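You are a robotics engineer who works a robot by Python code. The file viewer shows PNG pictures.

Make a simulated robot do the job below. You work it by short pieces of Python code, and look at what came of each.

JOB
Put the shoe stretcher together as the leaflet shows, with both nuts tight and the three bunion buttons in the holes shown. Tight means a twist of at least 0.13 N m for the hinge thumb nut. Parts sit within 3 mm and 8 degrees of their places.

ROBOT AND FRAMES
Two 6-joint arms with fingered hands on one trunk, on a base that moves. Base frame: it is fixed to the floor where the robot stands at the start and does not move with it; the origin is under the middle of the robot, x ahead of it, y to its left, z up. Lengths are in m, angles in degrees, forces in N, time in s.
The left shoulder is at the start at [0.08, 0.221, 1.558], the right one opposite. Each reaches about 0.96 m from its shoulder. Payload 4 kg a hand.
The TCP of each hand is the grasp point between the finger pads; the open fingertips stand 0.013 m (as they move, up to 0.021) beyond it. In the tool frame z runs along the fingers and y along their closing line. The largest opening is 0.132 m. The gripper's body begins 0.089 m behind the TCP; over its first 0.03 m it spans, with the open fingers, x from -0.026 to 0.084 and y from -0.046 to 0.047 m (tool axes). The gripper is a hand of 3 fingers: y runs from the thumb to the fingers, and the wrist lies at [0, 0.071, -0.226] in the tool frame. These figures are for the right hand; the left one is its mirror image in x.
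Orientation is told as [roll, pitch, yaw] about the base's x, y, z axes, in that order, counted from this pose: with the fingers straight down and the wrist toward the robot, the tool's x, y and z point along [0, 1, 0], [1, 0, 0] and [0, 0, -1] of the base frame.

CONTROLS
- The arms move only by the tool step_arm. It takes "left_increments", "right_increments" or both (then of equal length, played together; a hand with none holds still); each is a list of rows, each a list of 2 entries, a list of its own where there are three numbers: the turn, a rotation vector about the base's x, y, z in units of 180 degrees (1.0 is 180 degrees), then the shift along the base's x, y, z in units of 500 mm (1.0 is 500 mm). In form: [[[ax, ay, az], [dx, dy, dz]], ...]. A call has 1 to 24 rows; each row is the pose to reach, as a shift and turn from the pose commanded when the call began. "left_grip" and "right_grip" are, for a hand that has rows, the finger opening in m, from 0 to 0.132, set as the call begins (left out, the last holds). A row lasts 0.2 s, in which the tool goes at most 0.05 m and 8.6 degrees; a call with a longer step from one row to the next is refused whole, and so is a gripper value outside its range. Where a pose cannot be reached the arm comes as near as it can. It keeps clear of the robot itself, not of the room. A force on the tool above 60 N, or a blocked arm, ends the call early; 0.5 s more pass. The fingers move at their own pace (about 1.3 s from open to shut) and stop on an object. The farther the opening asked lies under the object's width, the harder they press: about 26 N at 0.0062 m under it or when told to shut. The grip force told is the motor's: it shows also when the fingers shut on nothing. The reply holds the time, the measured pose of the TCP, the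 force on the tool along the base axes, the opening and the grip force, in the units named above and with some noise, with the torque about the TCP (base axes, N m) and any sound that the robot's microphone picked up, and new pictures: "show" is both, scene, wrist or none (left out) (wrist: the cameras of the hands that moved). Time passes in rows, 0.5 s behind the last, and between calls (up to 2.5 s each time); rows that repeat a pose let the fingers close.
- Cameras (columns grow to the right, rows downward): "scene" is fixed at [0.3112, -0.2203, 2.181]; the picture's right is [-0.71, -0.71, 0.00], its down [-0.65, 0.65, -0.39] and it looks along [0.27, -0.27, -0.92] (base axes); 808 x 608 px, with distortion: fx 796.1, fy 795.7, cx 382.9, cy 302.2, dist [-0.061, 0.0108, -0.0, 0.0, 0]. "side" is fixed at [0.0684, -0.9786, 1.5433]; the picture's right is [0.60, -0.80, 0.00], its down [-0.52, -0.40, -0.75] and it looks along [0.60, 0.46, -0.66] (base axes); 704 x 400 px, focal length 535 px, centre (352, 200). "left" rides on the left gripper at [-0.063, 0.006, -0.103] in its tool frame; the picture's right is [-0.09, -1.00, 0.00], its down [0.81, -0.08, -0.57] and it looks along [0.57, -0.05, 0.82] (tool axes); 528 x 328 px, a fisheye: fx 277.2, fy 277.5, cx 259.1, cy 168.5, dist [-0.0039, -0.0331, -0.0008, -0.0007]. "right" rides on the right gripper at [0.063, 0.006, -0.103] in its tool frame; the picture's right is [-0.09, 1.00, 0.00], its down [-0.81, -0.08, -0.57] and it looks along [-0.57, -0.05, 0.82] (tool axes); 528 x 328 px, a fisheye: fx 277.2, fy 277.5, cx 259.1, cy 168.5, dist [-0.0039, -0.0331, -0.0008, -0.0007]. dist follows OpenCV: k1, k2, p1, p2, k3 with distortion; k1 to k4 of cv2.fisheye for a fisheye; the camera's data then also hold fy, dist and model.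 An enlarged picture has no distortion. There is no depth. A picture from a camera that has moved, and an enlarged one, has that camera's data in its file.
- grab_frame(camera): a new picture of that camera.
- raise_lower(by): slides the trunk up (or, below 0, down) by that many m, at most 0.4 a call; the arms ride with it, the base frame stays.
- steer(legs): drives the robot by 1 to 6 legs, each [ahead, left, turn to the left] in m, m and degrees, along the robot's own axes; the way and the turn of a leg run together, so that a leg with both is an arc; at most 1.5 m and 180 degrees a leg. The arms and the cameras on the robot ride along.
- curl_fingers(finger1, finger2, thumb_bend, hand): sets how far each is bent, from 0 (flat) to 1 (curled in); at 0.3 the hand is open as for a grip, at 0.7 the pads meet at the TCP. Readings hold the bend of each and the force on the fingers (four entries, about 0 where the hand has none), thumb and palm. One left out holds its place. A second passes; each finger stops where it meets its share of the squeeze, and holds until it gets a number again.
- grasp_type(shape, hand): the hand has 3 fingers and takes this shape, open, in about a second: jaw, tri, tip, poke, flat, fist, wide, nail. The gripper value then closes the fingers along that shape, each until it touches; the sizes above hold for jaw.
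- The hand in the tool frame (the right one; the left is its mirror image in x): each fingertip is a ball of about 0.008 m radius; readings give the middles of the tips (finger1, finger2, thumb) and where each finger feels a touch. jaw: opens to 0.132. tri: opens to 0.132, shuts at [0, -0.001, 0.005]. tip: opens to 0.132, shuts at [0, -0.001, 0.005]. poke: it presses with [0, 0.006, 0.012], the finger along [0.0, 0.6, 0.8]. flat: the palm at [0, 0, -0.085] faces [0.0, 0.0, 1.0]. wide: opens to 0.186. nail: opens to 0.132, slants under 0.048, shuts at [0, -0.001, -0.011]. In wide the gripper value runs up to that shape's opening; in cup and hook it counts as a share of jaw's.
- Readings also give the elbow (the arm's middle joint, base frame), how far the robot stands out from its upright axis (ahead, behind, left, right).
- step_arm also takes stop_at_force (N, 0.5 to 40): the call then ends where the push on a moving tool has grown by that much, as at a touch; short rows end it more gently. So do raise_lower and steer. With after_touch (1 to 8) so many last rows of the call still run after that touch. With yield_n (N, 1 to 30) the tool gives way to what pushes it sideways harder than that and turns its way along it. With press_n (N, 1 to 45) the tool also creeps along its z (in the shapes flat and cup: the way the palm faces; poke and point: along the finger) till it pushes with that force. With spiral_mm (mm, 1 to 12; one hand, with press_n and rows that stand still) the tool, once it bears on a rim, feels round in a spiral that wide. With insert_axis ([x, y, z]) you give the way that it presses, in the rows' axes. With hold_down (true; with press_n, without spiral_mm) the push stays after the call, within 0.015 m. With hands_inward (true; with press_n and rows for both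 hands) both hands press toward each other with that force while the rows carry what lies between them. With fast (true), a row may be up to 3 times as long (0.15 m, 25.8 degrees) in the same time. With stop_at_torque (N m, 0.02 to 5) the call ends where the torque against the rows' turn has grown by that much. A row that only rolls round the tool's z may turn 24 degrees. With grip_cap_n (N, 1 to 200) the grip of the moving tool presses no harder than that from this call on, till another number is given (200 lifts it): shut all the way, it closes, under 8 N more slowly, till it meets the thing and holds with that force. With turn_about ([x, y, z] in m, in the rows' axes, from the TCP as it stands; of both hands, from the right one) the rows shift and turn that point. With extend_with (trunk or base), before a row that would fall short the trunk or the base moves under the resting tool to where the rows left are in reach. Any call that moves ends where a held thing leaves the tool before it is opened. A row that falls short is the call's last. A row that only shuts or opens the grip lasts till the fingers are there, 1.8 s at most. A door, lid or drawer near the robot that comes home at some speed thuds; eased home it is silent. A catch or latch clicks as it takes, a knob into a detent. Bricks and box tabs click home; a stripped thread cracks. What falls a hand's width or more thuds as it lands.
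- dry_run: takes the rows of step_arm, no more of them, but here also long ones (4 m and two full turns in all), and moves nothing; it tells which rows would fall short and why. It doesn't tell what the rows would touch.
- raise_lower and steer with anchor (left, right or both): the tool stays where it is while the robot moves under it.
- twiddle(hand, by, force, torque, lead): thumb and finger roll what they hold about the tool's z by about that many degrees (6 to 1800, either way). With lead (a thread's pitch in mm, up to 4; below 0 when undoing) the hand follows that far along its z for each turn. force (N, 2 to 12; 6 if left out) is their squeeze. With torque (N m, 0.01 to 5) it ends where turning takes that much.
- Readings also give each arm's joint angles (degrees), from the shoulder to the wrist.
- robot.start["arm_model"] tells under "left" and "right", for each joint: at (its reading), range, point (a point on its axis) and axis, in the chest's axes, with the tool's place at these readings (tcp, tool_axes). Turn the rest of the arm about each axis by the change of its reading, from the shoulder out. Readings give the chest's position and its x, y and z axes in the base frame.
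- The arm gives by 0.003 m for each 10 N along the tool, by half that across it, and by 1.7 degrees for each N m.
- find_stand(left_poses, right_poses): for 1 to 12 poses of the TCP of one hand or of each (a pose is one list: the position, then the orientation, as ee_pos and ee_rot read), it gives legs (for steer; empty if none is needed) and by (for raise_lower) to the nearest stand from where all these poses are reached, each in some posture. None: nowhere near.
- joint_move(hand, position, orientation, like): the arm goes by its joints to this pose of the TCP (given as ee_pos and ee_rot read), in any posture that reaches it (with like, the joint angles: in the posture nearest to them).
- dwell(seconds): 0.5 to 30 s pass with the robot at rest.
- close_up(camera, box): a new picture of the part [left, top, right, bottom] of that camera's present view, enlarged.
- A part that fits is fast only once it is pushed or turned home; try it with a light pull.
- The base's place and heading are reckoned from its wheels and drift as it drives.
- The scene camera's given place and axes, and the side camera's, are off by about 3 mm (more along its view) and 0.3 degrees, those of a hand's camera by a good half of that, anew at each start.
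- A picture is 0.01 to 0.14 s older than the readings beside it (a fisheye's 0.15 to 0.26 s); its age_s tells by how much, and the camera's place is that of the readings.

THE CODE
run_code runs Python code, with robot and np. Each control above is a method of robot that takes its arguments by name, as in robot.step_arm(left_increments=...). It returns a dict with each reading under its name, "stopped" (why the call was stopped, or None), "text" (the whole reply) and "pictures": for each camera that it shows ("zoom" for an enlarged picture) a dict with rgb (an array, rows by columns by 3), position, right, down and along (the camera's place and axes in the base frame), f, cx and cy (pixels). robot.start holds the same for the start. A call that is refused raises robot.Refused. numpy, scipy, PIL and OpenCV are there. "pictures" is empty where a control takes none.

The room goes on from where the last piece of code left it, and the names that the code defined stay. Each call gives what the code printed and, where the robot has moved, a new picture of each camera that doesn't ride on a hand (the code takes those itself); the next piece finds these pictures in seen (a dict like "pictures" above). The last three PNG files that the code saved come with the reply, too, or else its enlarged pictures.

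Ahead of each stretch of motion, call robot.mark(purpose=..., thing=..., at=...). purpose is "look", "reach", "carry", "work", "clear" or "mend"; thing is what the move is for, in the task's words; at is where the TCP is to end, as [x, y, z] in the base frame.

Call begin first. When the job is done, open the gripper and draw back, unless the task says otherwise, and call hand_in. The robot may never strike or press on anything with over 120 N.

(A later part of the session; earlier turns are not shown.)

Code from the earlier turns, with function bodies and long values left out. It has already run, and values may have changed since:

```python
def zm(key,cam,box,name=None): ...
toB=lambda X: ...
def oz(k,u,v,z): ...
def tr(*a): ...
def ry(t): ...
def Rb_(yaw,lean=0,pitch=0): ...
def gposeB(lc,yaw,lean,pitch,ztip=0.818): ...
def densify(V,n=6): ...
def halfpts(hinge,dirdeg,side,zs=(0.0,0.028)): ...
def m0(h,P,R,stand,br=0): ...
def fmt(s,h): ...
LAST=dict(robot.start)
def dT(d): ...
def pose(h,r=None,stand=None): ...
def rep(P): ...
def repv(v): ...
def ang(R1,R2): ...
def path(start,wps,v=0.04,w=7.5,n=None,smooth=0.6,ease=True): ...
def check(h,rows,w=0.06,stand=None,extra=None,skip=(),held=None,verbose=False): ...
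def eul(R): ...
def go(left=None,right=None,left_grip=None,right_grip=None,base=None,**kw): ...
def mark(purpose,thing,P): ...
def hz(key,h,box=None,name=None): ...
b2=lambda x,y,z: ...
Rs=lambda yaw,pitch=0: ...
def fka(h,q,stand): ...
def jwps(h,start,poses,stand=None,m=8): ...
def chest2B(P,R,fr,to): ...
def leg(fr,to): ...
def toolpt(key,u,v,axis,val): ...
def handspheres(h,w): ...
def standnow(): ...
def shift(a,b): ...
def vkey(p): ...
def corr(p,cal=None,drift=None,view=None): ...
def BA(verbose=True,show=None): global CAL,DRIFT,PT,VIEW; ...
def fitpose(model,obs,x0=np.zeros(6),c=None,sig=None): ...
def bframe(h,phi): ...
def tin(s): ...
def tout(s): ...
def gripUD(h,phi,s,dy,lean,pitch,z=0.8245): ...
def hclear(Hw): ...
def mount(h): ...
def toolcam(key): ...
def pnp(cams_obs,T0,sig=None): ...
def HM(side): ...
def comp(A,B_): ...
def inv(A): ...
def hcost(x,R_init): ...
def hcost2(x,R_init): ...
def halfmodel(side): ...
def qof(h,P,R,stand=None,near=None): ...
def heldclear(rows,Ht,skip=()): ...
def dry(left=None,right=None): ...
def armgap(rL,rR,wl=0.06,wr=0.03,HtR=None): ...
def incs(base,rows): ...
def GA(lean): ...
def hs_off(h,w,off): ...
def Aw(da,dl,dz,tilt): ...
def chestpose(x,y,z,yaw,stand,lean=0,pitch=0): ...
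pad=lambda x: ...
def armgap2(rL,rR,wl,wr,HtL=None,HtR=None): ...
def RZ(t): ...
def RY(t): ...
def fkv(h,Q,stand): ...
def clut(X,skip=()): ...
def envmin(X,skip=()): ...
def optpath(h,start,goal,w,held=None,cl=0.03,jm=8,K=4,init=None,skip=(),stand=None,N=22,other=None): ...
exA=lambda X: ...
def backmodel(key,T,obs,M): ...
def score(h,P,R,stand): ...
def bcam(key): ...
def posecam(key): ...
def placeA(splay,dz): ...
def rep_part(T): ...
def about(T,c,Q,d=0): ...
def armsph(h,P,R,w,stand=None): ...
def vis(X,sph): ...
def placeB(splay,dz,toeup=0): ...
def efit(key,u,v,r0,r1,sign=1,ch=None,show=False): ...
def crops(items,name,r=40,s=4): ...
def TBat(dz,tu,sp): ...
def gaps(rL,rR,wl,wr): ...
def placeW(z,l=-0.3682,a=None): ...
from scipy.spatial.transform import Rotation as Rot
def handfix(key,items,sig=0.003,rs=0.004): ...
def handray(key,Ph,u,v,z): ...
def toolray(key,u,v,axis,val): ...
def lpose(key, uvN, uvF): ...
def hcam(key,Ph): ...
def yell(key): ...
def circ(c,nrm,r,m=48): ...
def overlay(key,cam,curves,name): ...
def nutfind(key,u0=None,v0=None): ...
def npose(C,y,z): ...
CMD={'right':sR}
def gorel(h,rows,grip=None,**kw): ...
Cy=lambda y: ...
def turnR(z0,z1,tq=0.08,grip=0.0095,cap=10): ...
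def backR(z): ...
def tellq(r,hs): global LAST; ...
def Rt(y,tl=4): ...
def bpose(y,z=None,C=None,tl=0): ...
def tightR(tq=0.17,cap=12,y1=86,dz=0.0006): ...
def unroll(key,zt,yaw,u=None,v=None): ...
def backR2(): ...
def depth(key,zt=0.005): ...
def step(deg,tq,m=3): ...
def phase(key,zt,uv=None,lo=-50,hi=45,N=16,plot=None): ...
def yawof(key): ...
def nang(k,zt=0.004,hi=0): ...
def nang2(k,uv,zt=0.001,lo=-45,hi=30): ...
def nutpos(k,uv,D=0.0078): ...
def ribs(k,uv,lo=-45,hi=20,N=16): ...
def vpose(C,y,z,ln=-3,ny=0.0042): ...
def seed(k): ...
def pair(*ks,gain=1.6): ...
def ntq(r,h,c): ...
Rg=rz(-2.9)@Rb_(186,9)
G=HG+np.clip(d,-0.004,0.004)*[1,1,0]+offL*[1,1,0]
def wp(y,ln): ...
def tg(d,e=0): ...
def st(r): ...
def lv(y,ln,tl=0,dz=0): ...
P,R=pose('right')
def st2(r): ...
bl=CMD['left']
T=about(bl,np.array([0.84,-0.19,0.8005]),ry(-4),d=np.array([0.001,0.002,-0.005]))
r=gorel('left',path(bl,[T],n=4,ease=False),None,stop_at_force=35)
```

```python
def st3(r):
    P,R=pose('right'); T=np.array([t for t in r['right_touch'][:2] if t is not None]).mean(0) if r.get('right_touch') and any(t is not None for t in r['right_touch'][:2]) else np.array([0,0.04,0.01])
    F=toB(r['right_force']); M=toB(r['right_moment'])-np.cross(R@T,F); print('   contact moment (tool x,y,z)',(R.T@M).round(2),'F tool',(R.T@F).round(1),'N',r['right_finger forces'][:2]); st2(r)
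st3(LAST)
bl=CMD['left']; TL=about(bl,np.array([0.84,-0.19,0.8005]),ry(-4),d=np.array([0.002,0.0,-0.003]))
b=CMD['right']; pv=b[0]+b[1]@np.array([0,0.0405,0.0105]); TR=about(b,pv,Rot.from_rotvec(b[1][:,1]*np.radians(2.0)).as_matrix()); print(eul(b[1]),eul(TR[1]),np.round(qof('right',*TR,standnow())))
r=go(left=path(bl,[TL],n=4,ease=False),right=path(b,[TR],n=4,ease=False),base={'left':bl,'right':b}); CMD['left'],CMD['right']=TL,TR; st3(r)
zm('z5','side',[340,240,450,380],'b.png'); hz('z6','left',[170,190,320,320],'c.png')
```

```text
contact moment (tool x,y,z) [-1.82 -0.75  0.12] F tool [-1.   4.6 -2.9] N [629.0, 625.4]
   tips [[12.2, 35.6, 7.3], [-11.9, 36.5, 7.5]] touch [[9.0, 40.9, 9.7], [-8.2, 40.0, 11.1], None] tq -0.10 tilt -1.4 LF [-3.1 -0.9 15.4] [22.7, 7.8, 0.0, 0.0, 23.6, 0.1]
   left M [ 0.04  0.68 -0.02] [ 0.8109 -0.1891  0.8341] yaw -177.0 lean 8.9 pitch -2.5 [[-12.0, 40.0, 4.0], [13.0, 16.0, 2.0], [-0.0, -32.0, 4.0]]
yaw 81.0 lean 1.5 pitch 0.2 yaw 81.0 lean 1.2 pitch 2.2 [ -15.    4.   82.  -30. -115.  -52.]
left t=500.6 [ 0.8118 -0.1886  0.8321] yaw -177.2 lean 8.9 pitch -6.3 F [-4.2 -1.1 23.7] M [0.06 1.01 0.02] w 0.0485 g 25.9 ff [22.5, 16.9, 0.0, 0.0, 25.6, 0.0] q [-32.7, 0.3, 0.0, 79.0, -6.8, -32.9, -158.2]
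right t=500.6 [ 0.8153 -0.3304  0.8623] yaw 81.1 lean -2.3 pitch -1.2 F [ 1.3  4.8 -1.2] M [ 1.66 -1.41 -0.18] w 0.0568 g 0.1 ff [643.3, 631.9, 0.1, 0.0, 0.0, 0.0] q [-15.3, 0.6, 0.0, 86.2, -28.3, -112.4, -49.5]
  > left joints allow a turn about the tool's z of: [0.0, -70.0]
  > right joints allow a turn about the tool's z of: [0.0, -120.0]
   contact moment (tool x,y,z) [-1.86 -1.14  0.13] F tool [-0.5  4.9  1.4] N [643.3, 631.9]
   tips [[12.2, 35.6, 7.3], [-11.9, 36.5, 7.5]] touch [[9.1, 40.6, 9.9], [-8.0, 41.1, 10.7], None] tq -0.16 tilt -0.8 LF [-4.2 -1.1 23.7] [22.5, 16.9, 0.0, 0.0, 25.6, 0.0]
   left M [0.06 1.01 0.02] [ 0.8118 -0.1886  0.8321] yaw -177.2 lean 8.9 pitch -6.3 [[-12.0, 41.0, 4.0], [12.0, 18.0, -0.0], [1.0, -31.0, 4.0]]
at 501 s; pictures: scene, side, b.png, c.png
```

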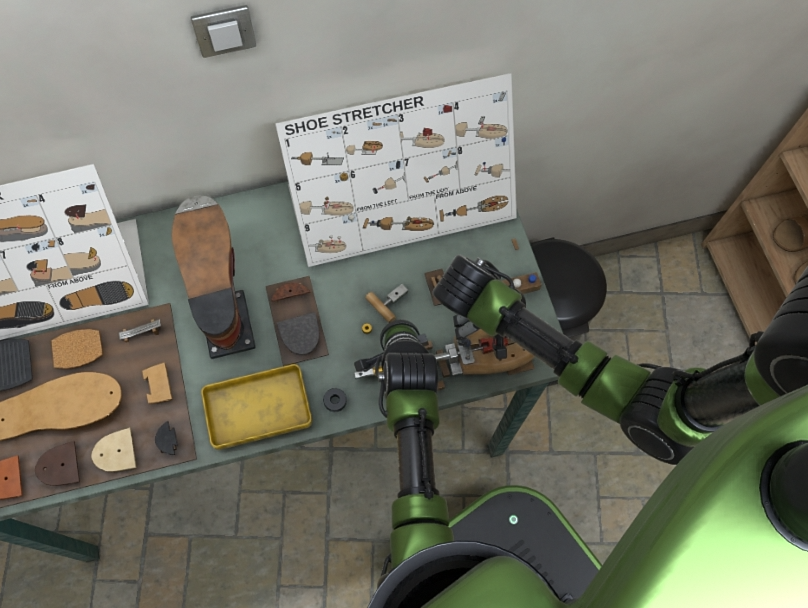

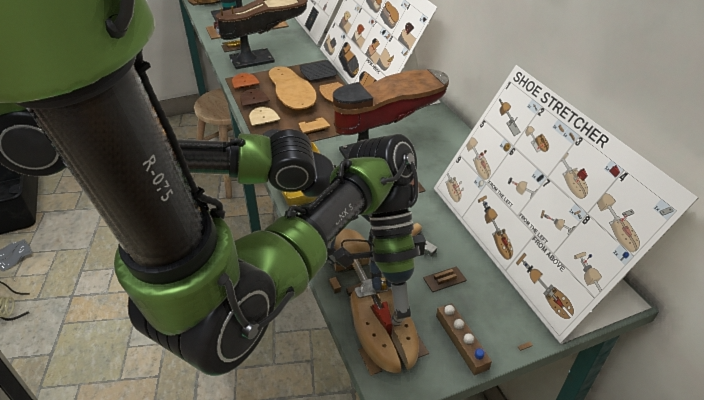

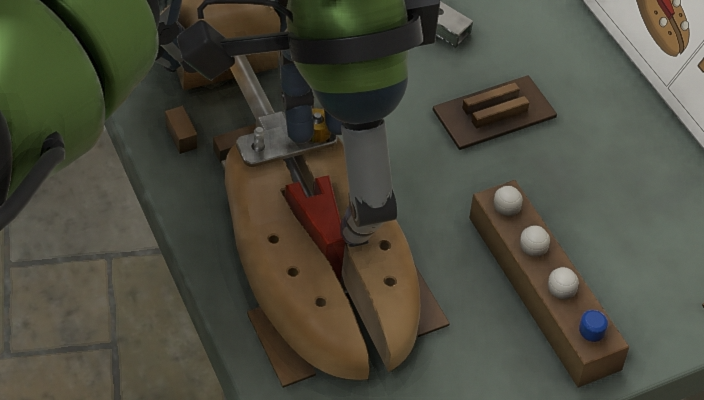

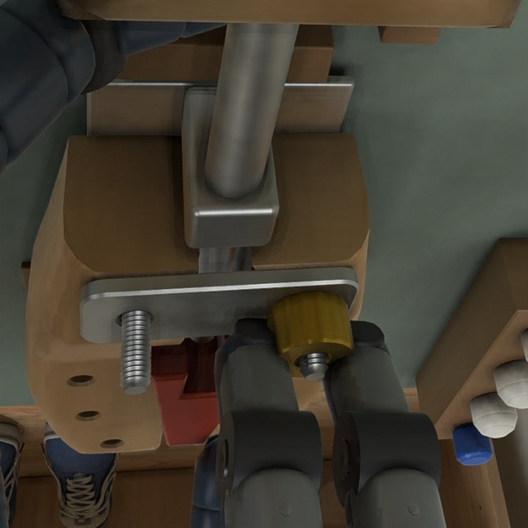

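```python
yb=0.0405; P,R=pose('right'); pv=CMD['right'][0]+CMD['right'][1]@np.array([0,yb,0.0105]); print(pv,P+R@np.array([0,yb,0.0105]))
def lv(y,ln,tl=0,dz=0,dl=0):
    Rr=Rb_(y); Rr=Rot.from_rotvec(Rr[:,0]*np.radians(ln)).as_matrix()@Rot.from_rotvec(Rr[:,1]*np.radians(tl)).as_matrix()@Rr; return pv+[0,dl,dz]-Rr@np.array([0,yb,0.0105]),Rr
for y,ln in [(95,5),(100,10),(110,15),(120,20)]:
    print(y,ln,np.round(qof('right',*lv(y,ln),standnow())),[gaps([(np.array(p),Rb_(yw,l_))],[lv(y,ln)],0.034,0.056)[0] for p,yw,l_ in [([0.9006,-0.125,0.865],200,10),([0.9006,-0.115,0.875],200,20),([0.89,-0.09,0.89],200,15),([0.88,-0.06,0.90],200,15)]])
```

```text
[ 0.8203 -0.2941  0.8522] [ 0.8218 -0.29    0.8535]
95 5 [ -18.    4.   82.  -39. -110.  -62.] [np.float64(0.031), np.float64(0.08), np.float64(0.087), np.float64(0.118)]
100 10 [ -21.    5.   80.  -44. -110.  -64.] [np.float64(0.014), np.float64(0.063), np.float64(0.07), np.float64(0.1)]
110 15 [ -24.    5.   79.  -51. -106.  -69.] [np.float64(0.007), np.float64(0.053), np.float64(0.059), np.float64(0.089)]
120 20 [ -28.    3.   79.  -57. -102.  -73.] [np.float64(0.012), np.float64(0.054), np.float64(0.06), np.float64(0.087)]
at 501 s; pictures: none, as the robot has not moved
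```

```python
bl=CMD['left']; b=CMD['right']; GL=(G+[0.001,0.002,0.001],Rg); TR=lv(81,0,dz=-0.002,dl=0.003)
mark('clear','frame',np.array([0.9006,-0.115,0.875]))
r=go(left=path(bl,[GL],n=3,ease=False),right=path(b,[TR],n=3,ease=False),base={'left':bl,'right':b}); CMD['left'],CMD['right']=GL,TR
up=GL[0]-Rg[:,2]*0.052
rows=[GL]*3+path(GL,[(up,Rg),(np.array([0.86,-0.14,0.89]),Rb_(195,16)),(np.array([0.9006,-0.115,0.875]),Rb_(202,19))],v=0.028)
print(gaps(rows,[TR],0.09,0.056)); check('left',rows,0.088,skip=('heel','rod'))
r=gorel('left',rows,0.088); tellq(r,['right']); st3(r)
zm('z7','side',[315,215,455,400],'b.png')
```

```text
left t=501.8 [ 0.8127 -0.1877  0.8349] yaw -177.3 lean 9.2 pitch 0.0 F [ 2.9 -1.1  0.5] M [-0.03 -0.18 -0.09] w 0.049 g 25.7 ff [17.1, 8.3, 0.1, 0.1, 25.2, 0.0] q [-31.7, 3.2, 0.0, 77.8, -2.6, -40.5, -161.7]
right t=501.8 [ 0.8136 -0.327   0.8618] yaw 81.0 lean -3.9 pitch -1.1 F [2.1 1.5 7.2] M [ 2.04 -0.26 -0.26] w 0.0543 g 0.0 ff [620.3, 608.2, 0.0, 0.0, 0.5, 0.0] q [-15.1, 0.0, 0.0, 87.4, -27.0, -111.8, -49.6]
  > left joints allow a turn about the tool's z of: [0.0, -40.0]
  > right joints allow a turn about the tool's z of: [0.0, -120.0]
[0.031 0.031 0.031 0.031 0.033 0.038 0.05  0.063 0.076 0.085 0.091]
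left 11 rows; margin 9, min elbow 66, max dq 5, clearance (0.022, 'table', 22, 0) end q [ -19.   17.   66.    3.  -47. -155.]
left t=505.6 [ 0.9011 -0.1128  0.8747] yaw -159.1 lean 18.9 pitch 0.1 F [-0.4 -0.3 -0.2] M [-0.05 -0.01  0.02] w 0.0866 g 0.1 ff [0.1, 0.1, 0.0, 0.1, 0.0, 0.1] q [-18.7, 16.8, 0.0, 66.8, 3.4, -47.2, -155.3]
  > left joints allow a turn about the tool's z of: [10.0, -100.0]
r t=505.6 [ 0.8137 -0.3288  0.8618] yaw 81.1 lean -3.8 pitch -1.2 F [ 0.6 -0.5  8. ] Mz -0.2 w 0.0556 g 0.0 ff [631.3, 613.2, 0.2, 0.0, 1.3, 0.1] 
   contact moment (tool x,y,z) [-1.7   0.    0.19] F tool [-0.8  0.2 -8. ] N [631.3, 613.2]
   tips [[11.4, 34.2, 5.9], [-12.1, 35.9, 6.5]] touch [[8.5, 38.4, 10.2], [-8.3, 38.6, 10.2], [5.9, -36.2, 8.5]] tq -0.17 tilt -0.6 LF [-0.4 -0.3 -0.2] [0.1, 0.1, 0.0, 0.1, 0.0, 0.1]
   left M [-0.05 -0.01  0.02] [ 0.9011 -0.1128  0.8747] yaw -159.1 lean 18.9 pitch 0.1 [[-12.0, 52.0, 5.0], [13.0, 52.0, 5.0], [0.0, -54.0, 4.0]]
at 506 s; pictures: scene, side, b.png
```

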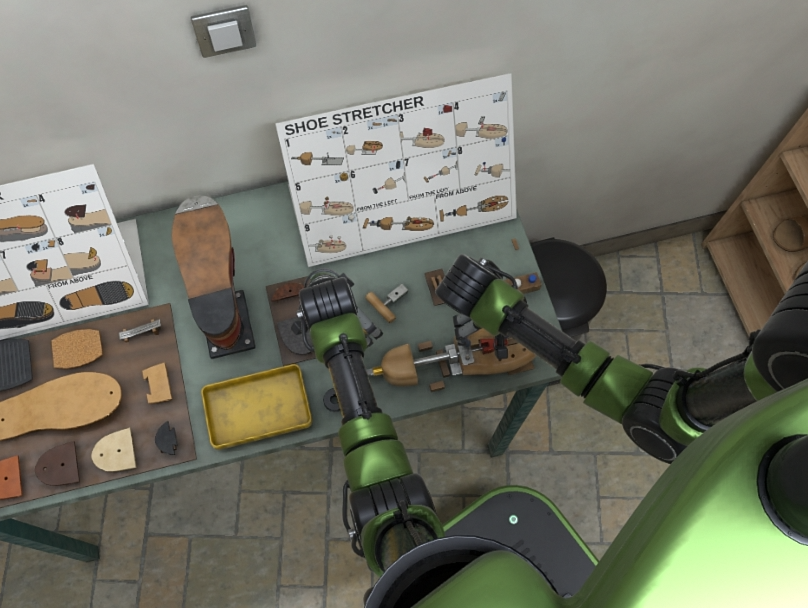

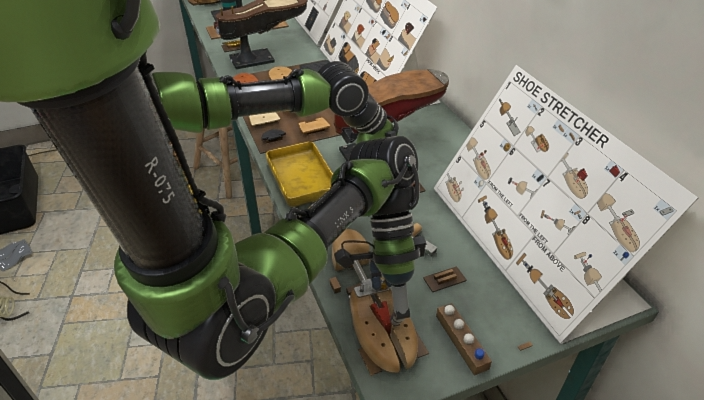

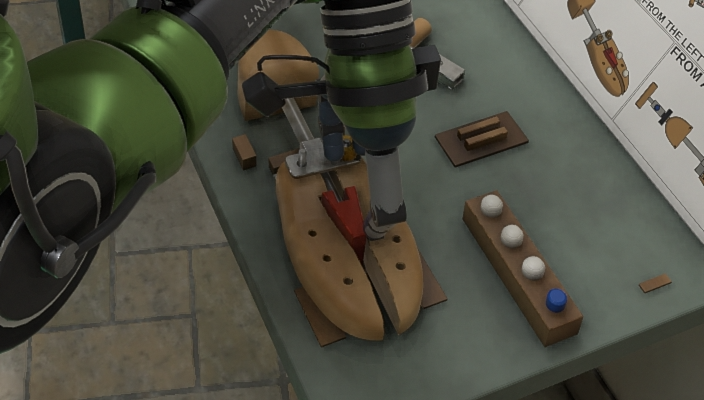

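```python
T=lv(90,4,dz=-0.012,dl=0.004); mark('mend','hinge thumb nut',T[0])
r=gorel('right',path(CMD['right'],[T],n=5,ease=False),None); st3(r)
zm('z8','side',[340,240,450,380],'b.png'); hz('z9','right',[310,115,390,180],'a.png')
```

```text
right t=506.9 [ 0.8195 -0.3277  0.8586] yaw 89.4 lean -1.9 pitch -1.9 F [ 1.  -6.4 19.5] M [ 3.1  -0.38 -0.22] w 0.0564 g 0.2 ff [708.6, 660.6, 0.1, 0.0, 0.1, 0.1] q [-16.7, 0.4, 0.0, 86.0, -31.9, -108.2, -55.4]
  > right joints allow a turn about the tool's z of: [10.0, -110.0]
   contact moment (tool x,y,z) [-2.38 -0.34  0.25] F tool [ -1.7  -5.7 -19.7] N [708.6, 660.6]
   tips [[12.2, 36.0, 6.0], [-12.1, 35.9, 6.5]] touch [[8.3, 38.7, 10.0], [-8.1, 40.1, 9.8], None] tq -0.18 tilt -1.9 LF [-0.6  0.2  0.4] [0.0, 0.0, 0.0, 0.0, 0.1, 0.0]
   left M [ 0.01 -0.02  0.  ] [ 0.9009 -0.1131  0.8747] yaw -159.1 lean 18.8 pitch 0.2 [[-12.0, 52.0, 5.0], [13.0, 52.0, 5.0], [0.0, -54.0, 4.0]]
at 507 s; pictures: scene, side, b.png, a.png
```

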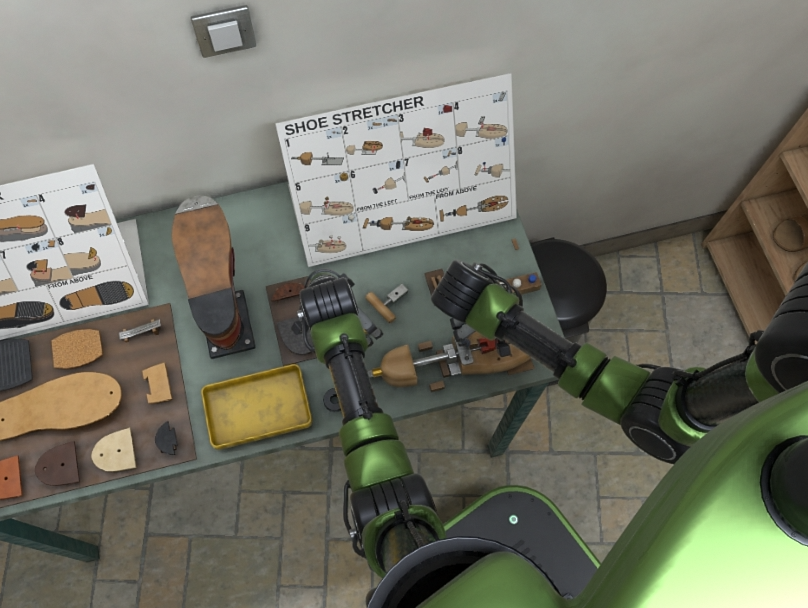

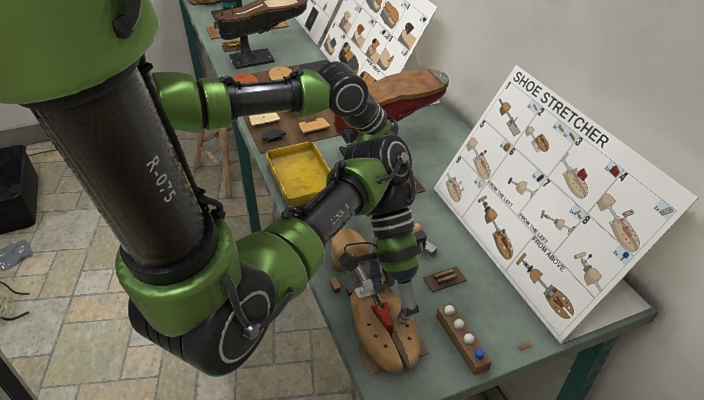

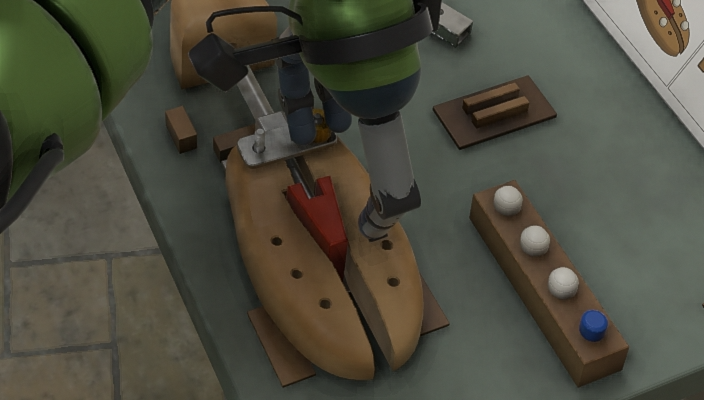

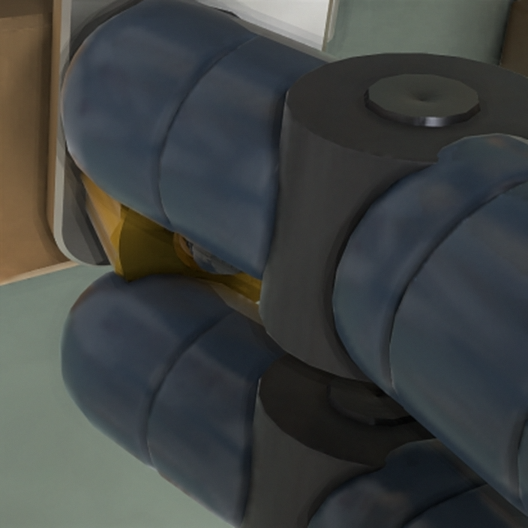

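```python
T=lv(96,11,dz=-0.016,dl=0.003); print(np.round(qof('right',*T,standnow())))
r=gorel('right',path(CMD['right'],[T],n=5,ease=False),None); st3(r)
zm('z10','side',[340,240,450,380],'b.png'); hz('z11','right',[310,115,390,180],'a.png')
```

```text
[ -22.    7.   74.  -42. -111.  -58.]
right t=508.5 [ 0.8253 -0.3269  0.8654] yaw 95.9 lean 3.4 pitch -3.0 F [ 0.1 -9.7 29.2] M [ 4.08 -0.23 -0.16] w 0.058 g 0.2 ff [786.1, 707.3, 0.0, 0.0, 0.1, 0.0] q [-20.0, 1.9, 0.0, 83.6, -38.1, -108.2, -59.1]
  > right joints allow a turn about the tool's z of: [10.0, -110.0]
   contact moment (tool x,y,z) [-2.95 -0.63  0.37] F tool [ -0.4 -11.5 -28.5] N [786.1, 707.3]
   tips [[12.2, 36.8, 6.3], [-12.8, 37.5, 7.4]] touch [[7.8, 41.6, 9.9], [-8.0, 42.4, 11.2], None] tq -0.19 tilt -2.6 LF [ 0.3 -0.3  0.3] [0.0, 0.1, 0.1, 0.0, 0.0, 0.0]
   left M [-0.03  0.01  0.01] [ 0.9014 -0.114   0.8751] yaw -159.1 lean 18.8 pitch 0.2 [[-12.0, 52.0, 5.0], [13.0, 52.0, 5.0], [0.0, -54.0, 4.0]]
at 508 s; pictures: scene, side, b.png, a.png
```

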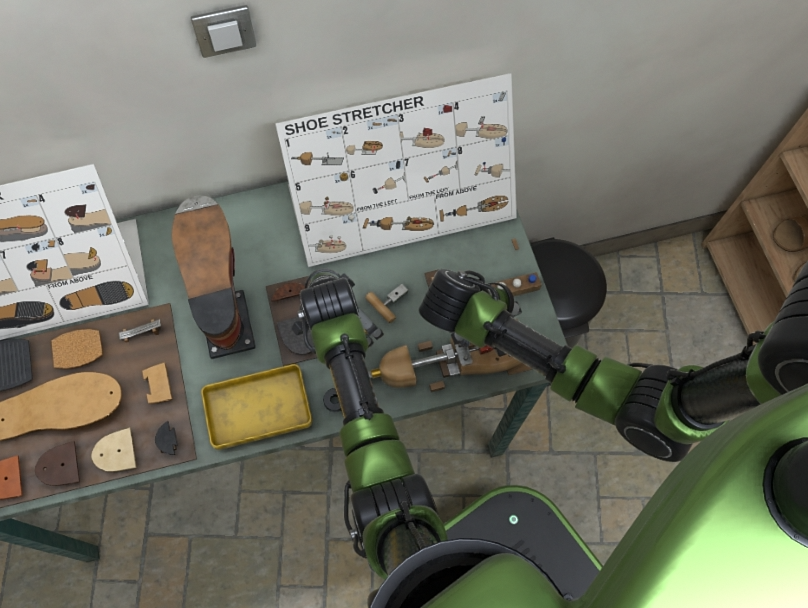

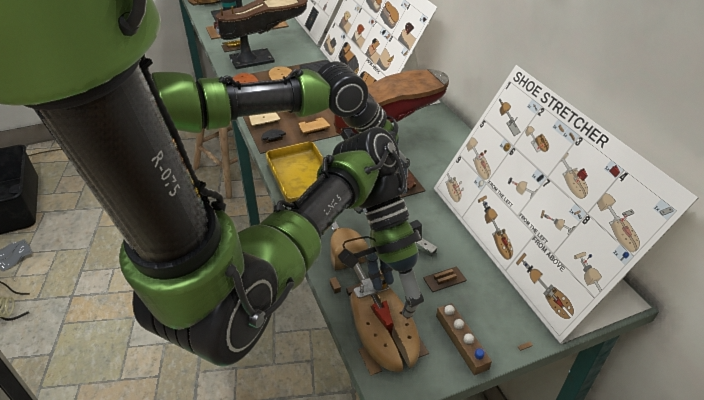

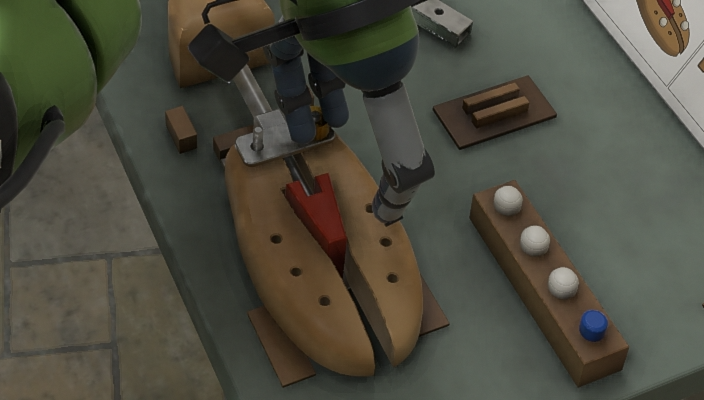

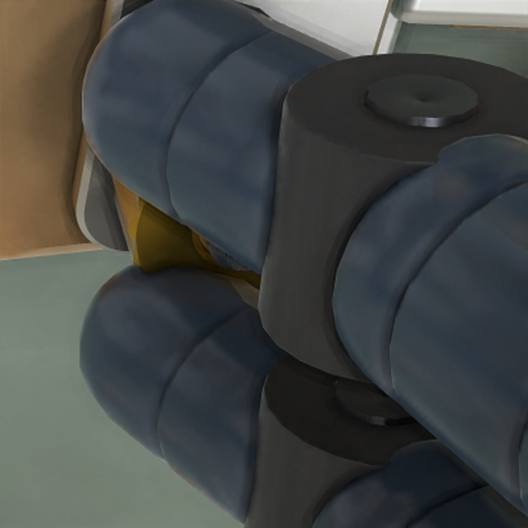

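```python
r=robot.dwell(seconds=4); tellq(r,['right']); st3(r)
hz('z12','right',[310,115,390,180]); zm('z13','side',[352,258,402,298],'b.png'); zm('z14','scene',[435,325,495,375],'c.png'); pair('z11','z12')
```

```text
r t=512.5 [ 0.8254 -0.3265  0.8657] yaw 95.8 lean 3.5 pitch -2.7 F [ 0.6 -8.3 27.5] Mz -0.2 w 0.057 g 0.0 ff [783.8, 705.3, 0.1, 0.0, 0.0, 0.0] 
   contact moment (tool x,y,z) [-2.97 -0.64  0.37] F tool [ -0.8 -10.1 -26.9] N [783.8, 705.3]
   tips [[12.2, 36.8, 6.3], [-12.8, 37.5, 7.4]] touch [[8.1, 41.0, 11.0], [-7.7, 41.4, 12.0], None] tq -0.21 tilt -2.3 LF [-0.2  0.1 -0.5] [0.1, 0.0, 0.0, 0.1, 0.1, 0.0]
   left M [-0.01  0.01  0.01] [ 0.9013 -0.1137  0.8753] yaw -159.1 lean 18.8 pitch 0.2 [[-12.0, 52.0, 5.0], [13.0, 52.0, 5.0], [0.0, -54.0, 4.0]]
at 512 s; pictures: scene, side, b.png, c.png, a.png
```

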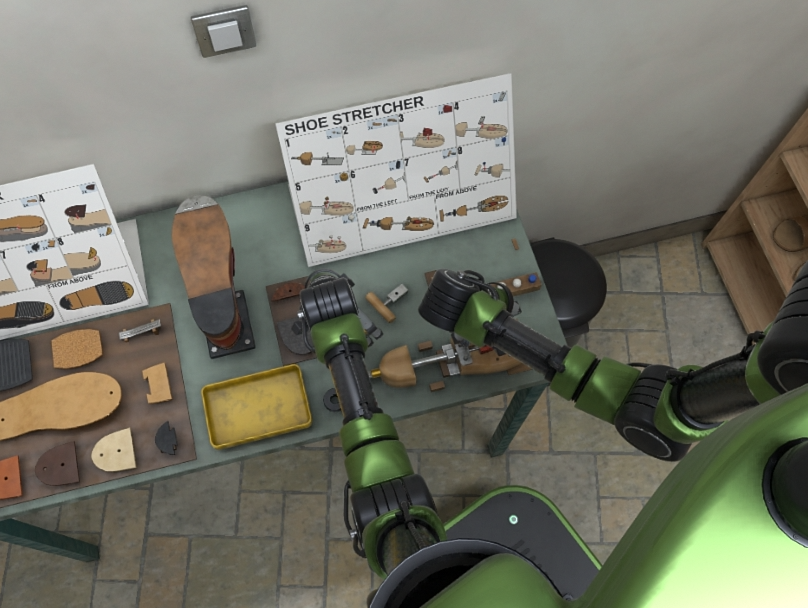

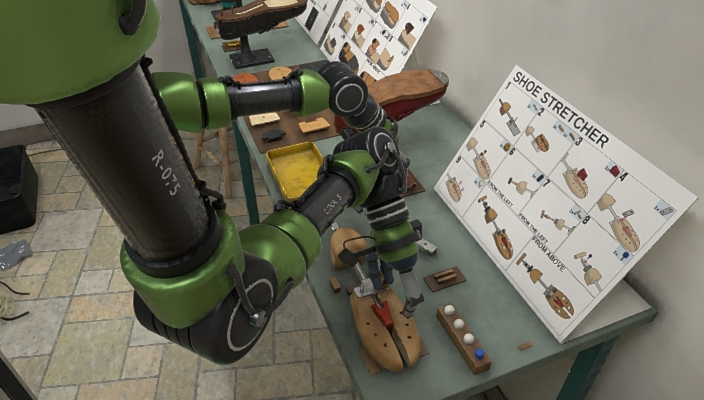

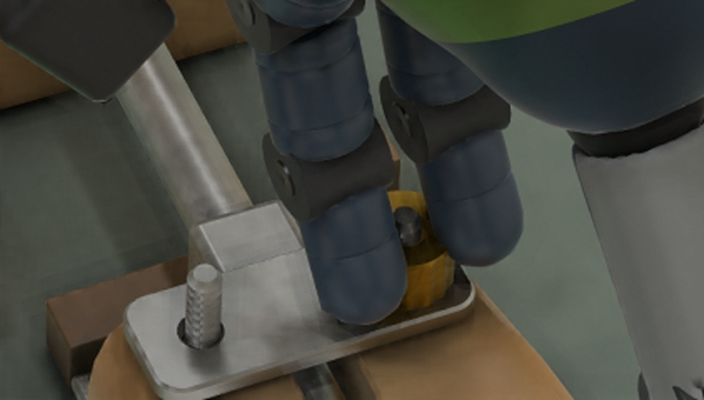

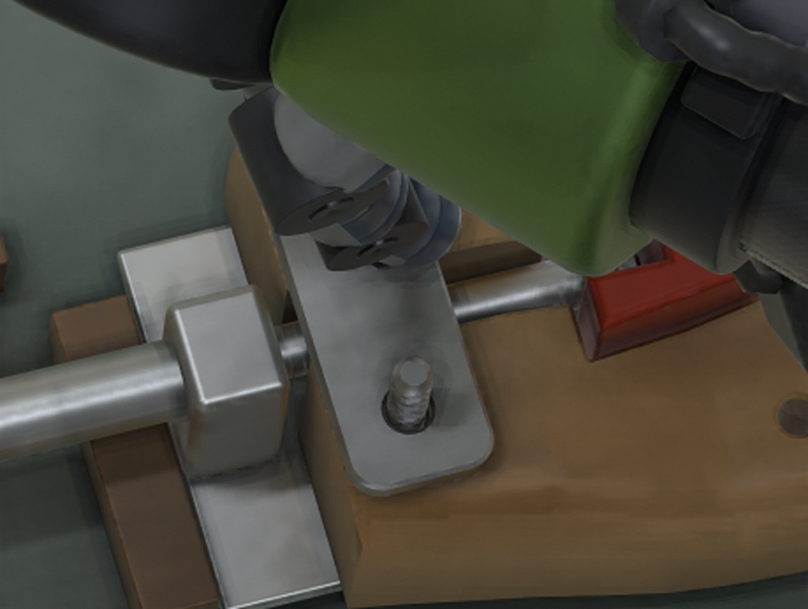

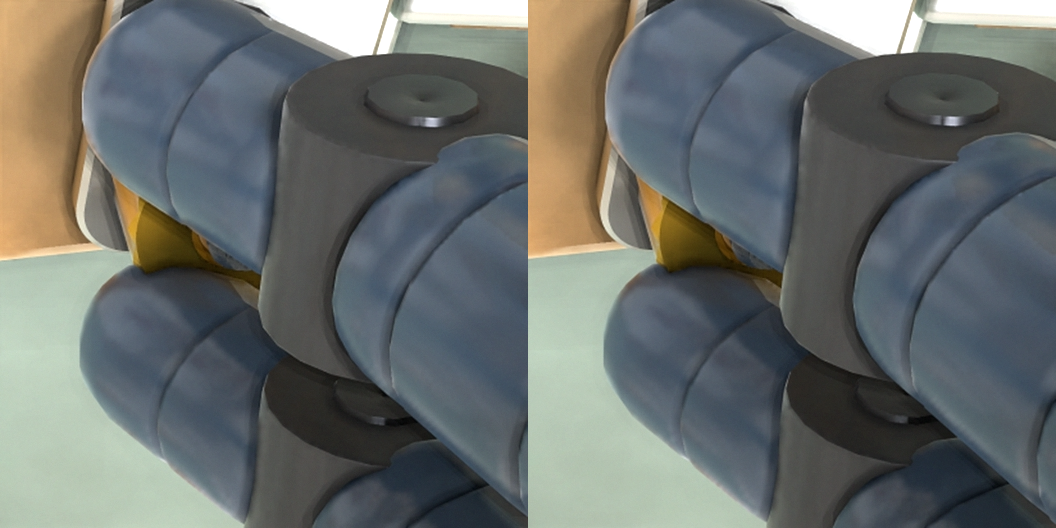

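```python
T=lv(104,19,dz=-0.0215,dl=0.000); print(np.round(qof('right',*T,standnow())),gaps([pose('left')],[T],0.088,0.056))
r=gorel('right',path(CMD['right'],[T],n=6,ease=False),None); st3(r)
zm('z15','side',[340,240,450,380],'b.png'); hz('z16','right',[310,115,390,180]); pair('z12','z16')
```

```text
[ -26.    9.   68.  -50. -110.  -61.] [0.039]
right t=513.9 [ 0.8255 -0.3255  0.8649] yaw 99.9 lean 4.2 pitch -3.8 F [-3.  -6.4 13.8] M [2.98 0.05 0.12] w 0.0593 g 0.0 ff [820.5, 746.1, 0.0, 0.1, 0.0, 0.0] q [-21.2, 1.3, 0.0, 84.4, -40.3, -106.6, -61.4]
STOPPED: stopped in row 5 (right hand): the force on the tool passed its limit at 66 N (the readings are from after the stop); the commanded pose is now the measured one
  > right joints allow a turn about the tool's z of: [10.0, -110.0]
  > stops so far: 1, the hardest at 66 N
  > stopped in row 5 (right hand): the force on the tool passed its limit at 66 N (the readings are from after the stop); the commanded pose is now the measured one
   contact moment (tool x,y,z) [-2.46 -0.52  0.21] F tool [  3.3  -6.9 -13.5] N [820.5, 746.1]
   tips [[12.2, 36.8, 6.3], [-12.8, 37.5, 7.4]] touch [[8.1, 40.6, 10.7], [-7.5, 42.1, 12.3], None] tq -0.04 tilt -3.0 LF [ 0.4 -0.3  0.3] [0.0, 0.0, 0.0, 0.1, 0.1, 0.1]
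   left M [0. 0. 0.] [ 0.9012 -0.1142  0.8754] yaw -159.1 lean 18.8 pitch 0.2 [[-12.0, 52.0, 5.0], [13.0, 52.0, 5.0], [0.0, -54.0, 4.0]]
at 514 s; hardest force stop 66 N; pictures: scene, side, b.png, a.png
```

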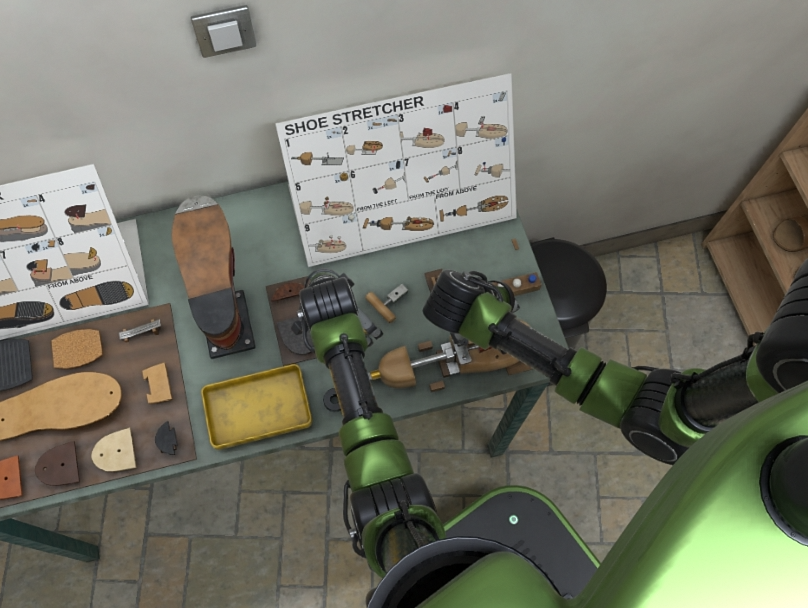

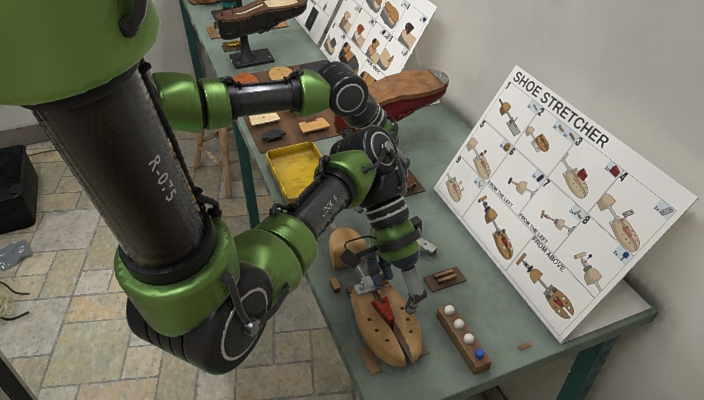

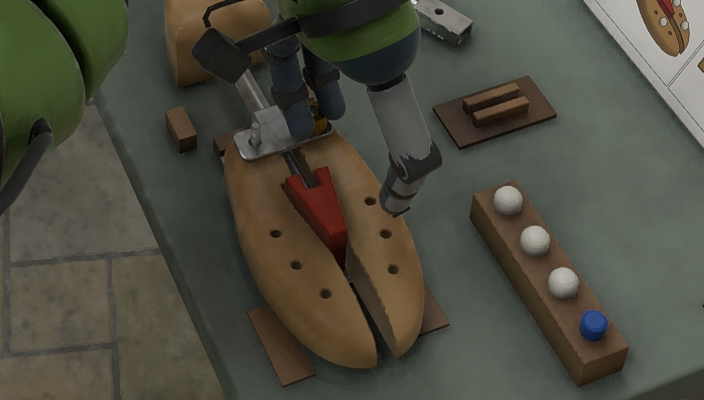

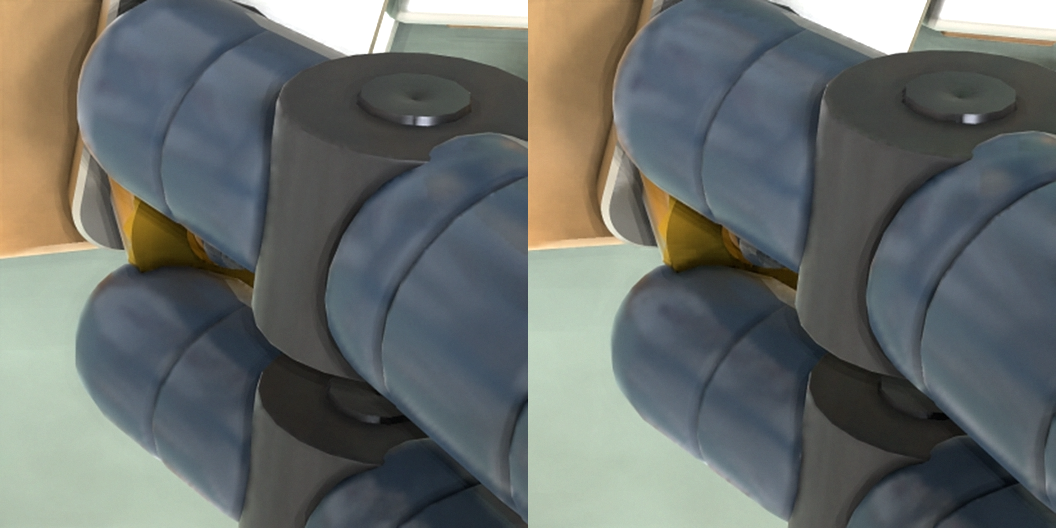

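```python
def cw():
    r=LAST; P,R=pose('right'); T=np.array([t for t in r['right_touch'][:2] if t is not None]).mean(0); T[0]=0
    F=toB(r['right_force']); M=toB(r['right_moment'])-np.cross(R@T,F); return T,F,M,P+R@T
T,F,M,Cn=cw(); print(Cn); b=CMD['right']
pv=np.array([Cn[0],Cn[1],0.8475]); yb=0.041
tg_=lv(104,-3,tl=0,dz=-0.006,dl=0.0); print(np.round(qof('right',*tg_,standnow())))
r=gorel('right',path(b,[tg_],n=5,ease=False),None,stop_at_force=30); st3(r); print(cw()[3])
zm('z17','side',[340,240,450,380],'b.png')
```

```text
[ 0.8192 -0.2857  0.85  ]
[-16.   1.  84. -34. -99. -69.]
right t=515.6 [ 0.8324 -0.3223  0.8574] yaw 103.1 lean -4.7 pitch -0.8 F [-0.7 -2.3 16.9] M [ 2.36 -0.09 -0.15] w 0.057 g 0.1 ff [749.1, 667.6, 0.0, 0.0, 0.1, 0.0] q [-15.7, -0.3, 0.0, 86.8, -33.4, -99.2, -67.7]
  > right joints allow a turn about the tool's z of: [30.0, -100.0]
  > stops so far: 1, the hardest at 66 N
   contact moment (tool x,y,z) [-1.64 -0.64  0.2 ] F tool [  0.7  -0.8 -17. ] N [749.1, 667.6]
   tips [[11.9, 34.8, 5.8], [-12.1, 35.9, 5.9]] touch [[7.9, 37.7, 9.8], [-8.3, 38.6, 10.8], None] tq -0.20 tilt -1.8 LF [ 0.9  0.9 -0.8] [0.0, 0.0, 0.0, 0.0, 0.0, 0.0]
   left M [-0.01 -0.01  0.  ] [ 0.9018 -0.1134  0.875 ] yaw -159.1 lean 18.9 pitch 0.0 [[-12.0, 52.0, 5.0], [13.0, 52.0, 5.0], [0.0, -54.0, 4.0]]
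[ 0.824  -0.2844  0.85  ]
at 516 s; pictures: scene, side, b.png
```

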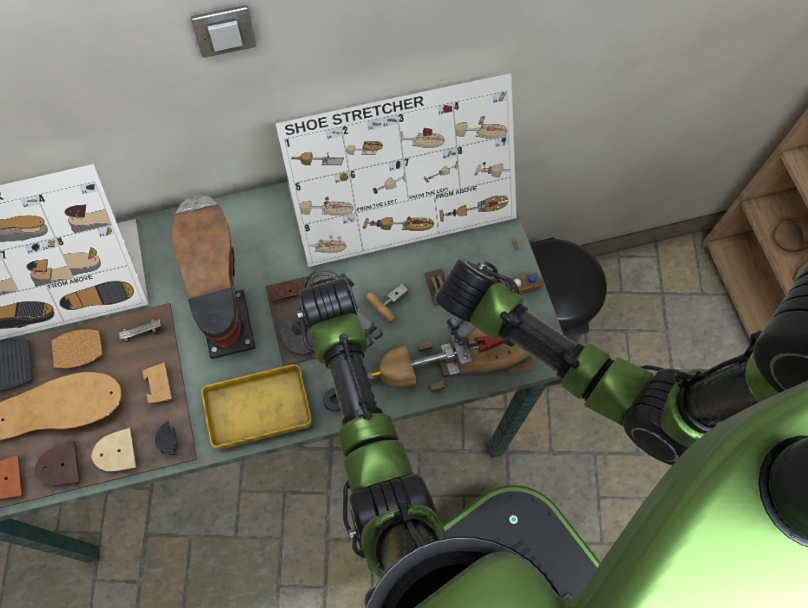

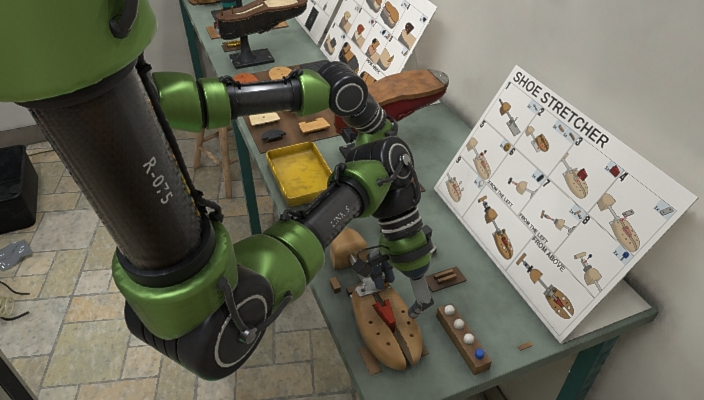

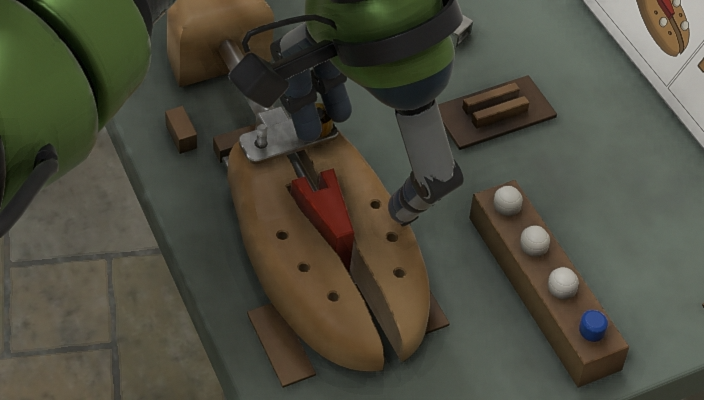

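```python
zm('A0','scene',[420,325,545,395],'a.png'); zm('A1','side',[345,262,435,378],'b.png'); hz('A2','right',None,'c.png')
```

```text
at 516 s; pictures: a.png, b.png, c.png
```

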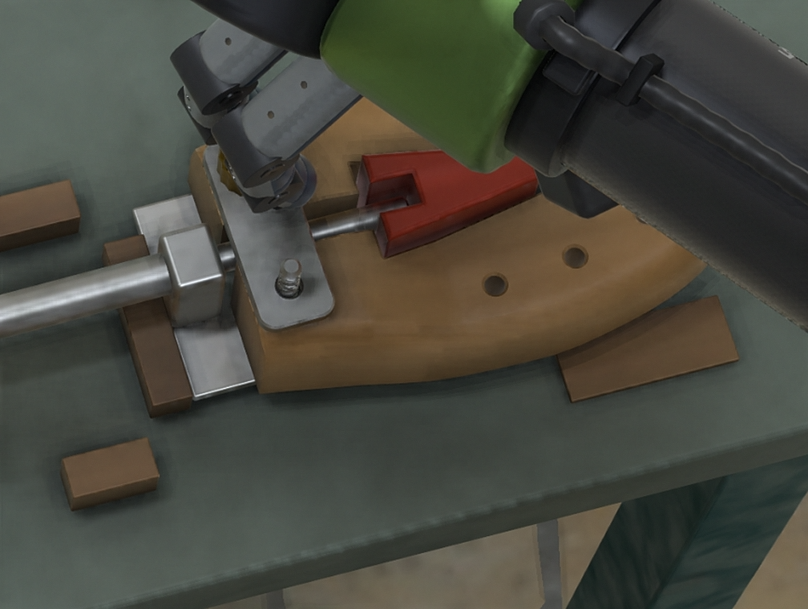

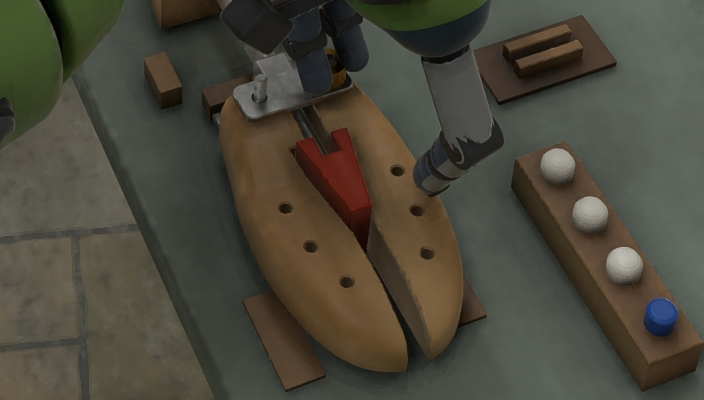

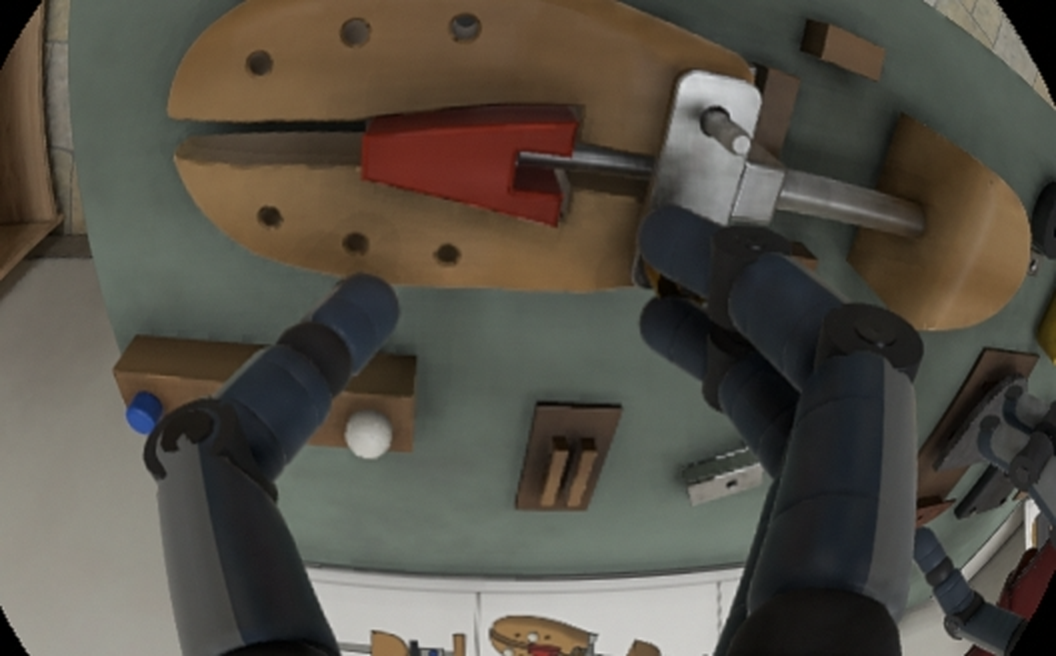

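```python
print('SN tip',tr('A0',291,266,'A1',261,78),tr('A0',291,266,'A2',741/2,146/2))
print('SN base',tr('A0',289,285,'A1',259,97))
print('B1',tr('A0',495,284,'A1',285,208),'B2',tr('A0',575,256,'A1',310,246))
print('A1',tr('A1',397,171,'A2',447/2,254/2),'A3',tr('A1',426,253,'A2',269/2,216/2),'B1',tr('A1',285,208,'A2',465/2,27/2),'B3',tr('A1',347,282,'A2',259/2,62/2))
for z in (0.803,0.807,0.811): print(z,oz('A0',195,398,z),oz('A0',134,209,z))
```

```text
SN tip (array([ 0.7891, -0.2847,  0.8585]), [0.18, 0.18]) (array([ 0.7891, -0.2845,  0.8595]), [0.14, 0.14])
SN base (array([ 0.7881, -0.2851,  0.8453]), [0.16, 0.16])
B1 (array([ 0.7769, -0.3424,  0.8352]), [0.17, 0.17]) B2 (array([ 0.7789, -0.3662,  0.8359]), [0.19, 0.19])
A1 (array([ 0.8357, -0.3403,  0.8309]), [0.02, 0.02]) A3 (array([ 0.8268, -0.3875,  0.8325]), [0.16, 0.16]) B1 (array([ 0.7772, -0.3414,  0.8336]), [0.06, 0.06]) B3 (array([ 0.7866, -0.3885,  0.8337]), [0.3, 0.3])
0.803 [ 0.7757 -0.2577  0.803 ] [ 0.8344 -0.257   0.803 ]
0.807 [ 0.7746 -0.2571  0.807 ] [ 0.833  -0.2563  0.807 ]
0.811 [ 0.7735 -0.2564  0.811 ] [ 0.8317 -0.2557  0.811 ]
at 516 s; pictures: none, as the robot has not moved
```

```python
T,F,M,Cn=cw(); pv=np.array([0.8225,-0.2845,0.8475]); yb=0.0385
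W_=[lv(125,-6,tl=-4,dz=-0.004),lv(150,-10,tl=-4.5,dz=-0.004),lv(178,-10,tl=-4.5,dz=-0.004)]
ys=np.arange(110,179,6.8); rows=[lv(y,np.interp(y,[104,125,150,178],[-3,-6,-10,-10]),tl=np.interp(y,[104,125],[0,-4.5]),dz=np.interp(y,[104,125],[-0.006,-0.004])) for y in ys]
print(gaps([pose('left')],rows,0.088,0.056)); check('right',rows,0.056,skip=('heel','rod','studs','half')); print([np.round(p+R@np.array([0,-0.037,0.004]),3).tolist() for p,R in rows])
mark('mend','hinge thumb nut',rows[-1][0])
r=gorel('right',rows[:6],None,stop_at_force=25); st3(r); print(cw()[3])
zm('A3','side',[340,240,450,380],'b.png')
```

```text
[0.104 0.112 0.117 0.118 0.118 0.118 0.117 0.117 0.117 0.116 0.109]
right 11 rows; margin 20, min elbow 85, max dq 8, clearance (0.0285, 'table', 28, 6) end q [ -10.    0.   85.  -15.  -59. -140.]
[[0.848, -0.356, 0.843], [0.856, -0.352, 0.843], [0.864, -0.348, 0.842], [0.871, -0.343, 0.841], [0.878, -0.336, 0.839], [0.883, -0.329, 0.838], [0.888, -0.322, 0.837], [0.892, -0.314, 0.837], [0.895, -0.305, 0.837], [0.897, -0.297, 0.837], [0.898, -0.288, 0.837]]
right t=517.5 [ 0.8557 -0.3064  0.8539] yaw 143.9 lean -9.0 pitch 4.4 F [-3.2 -3.7 15.5] M [0.9  1.02 0.19] w 0.0563 g 0.1 ff [661.3, 583.1, 0.1, 0.0, 0.1, 0.0] q [-11.7, -2.7, 0.0, 89.2, -28.6, -72.7, -104.0]
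  > right joints allow a turn about the tool's z of: [80.0, -50.0]
  > stops so far: 1, the hardest at 66 N
   contact moment (tool x,y,z) [-0.76 -0.13  0.04] F tool [  3.6   2.8 -15.6] N [661.3, 583.1]
   tips [[11.8, 33.2, 5.5], [-12.2, 34.8, 4.4]] touch [[8.4, 36.4, 9.1], [-7.8, 37.9, 9.8], None] tq -0.00 tilt -4.6 LF [-0.8 -0.1  0. ] [0.0, 0.1, 0.1, 0.1, 0.1, 0.0]
   left M [-0.03 -0.02 -0.02] [ 0.9022 -0.1132  0.8748] yaw -159.1 lean 18.9 pitch 0.0 [[-12.0, 52.0, 5.0], [13.0, 52.0, 5.0], [0.0, -54.0, 4.0]]
[ 0.8253 -0.2833  0.8503]
at 517 s; pictures: scene, side, b.png
```

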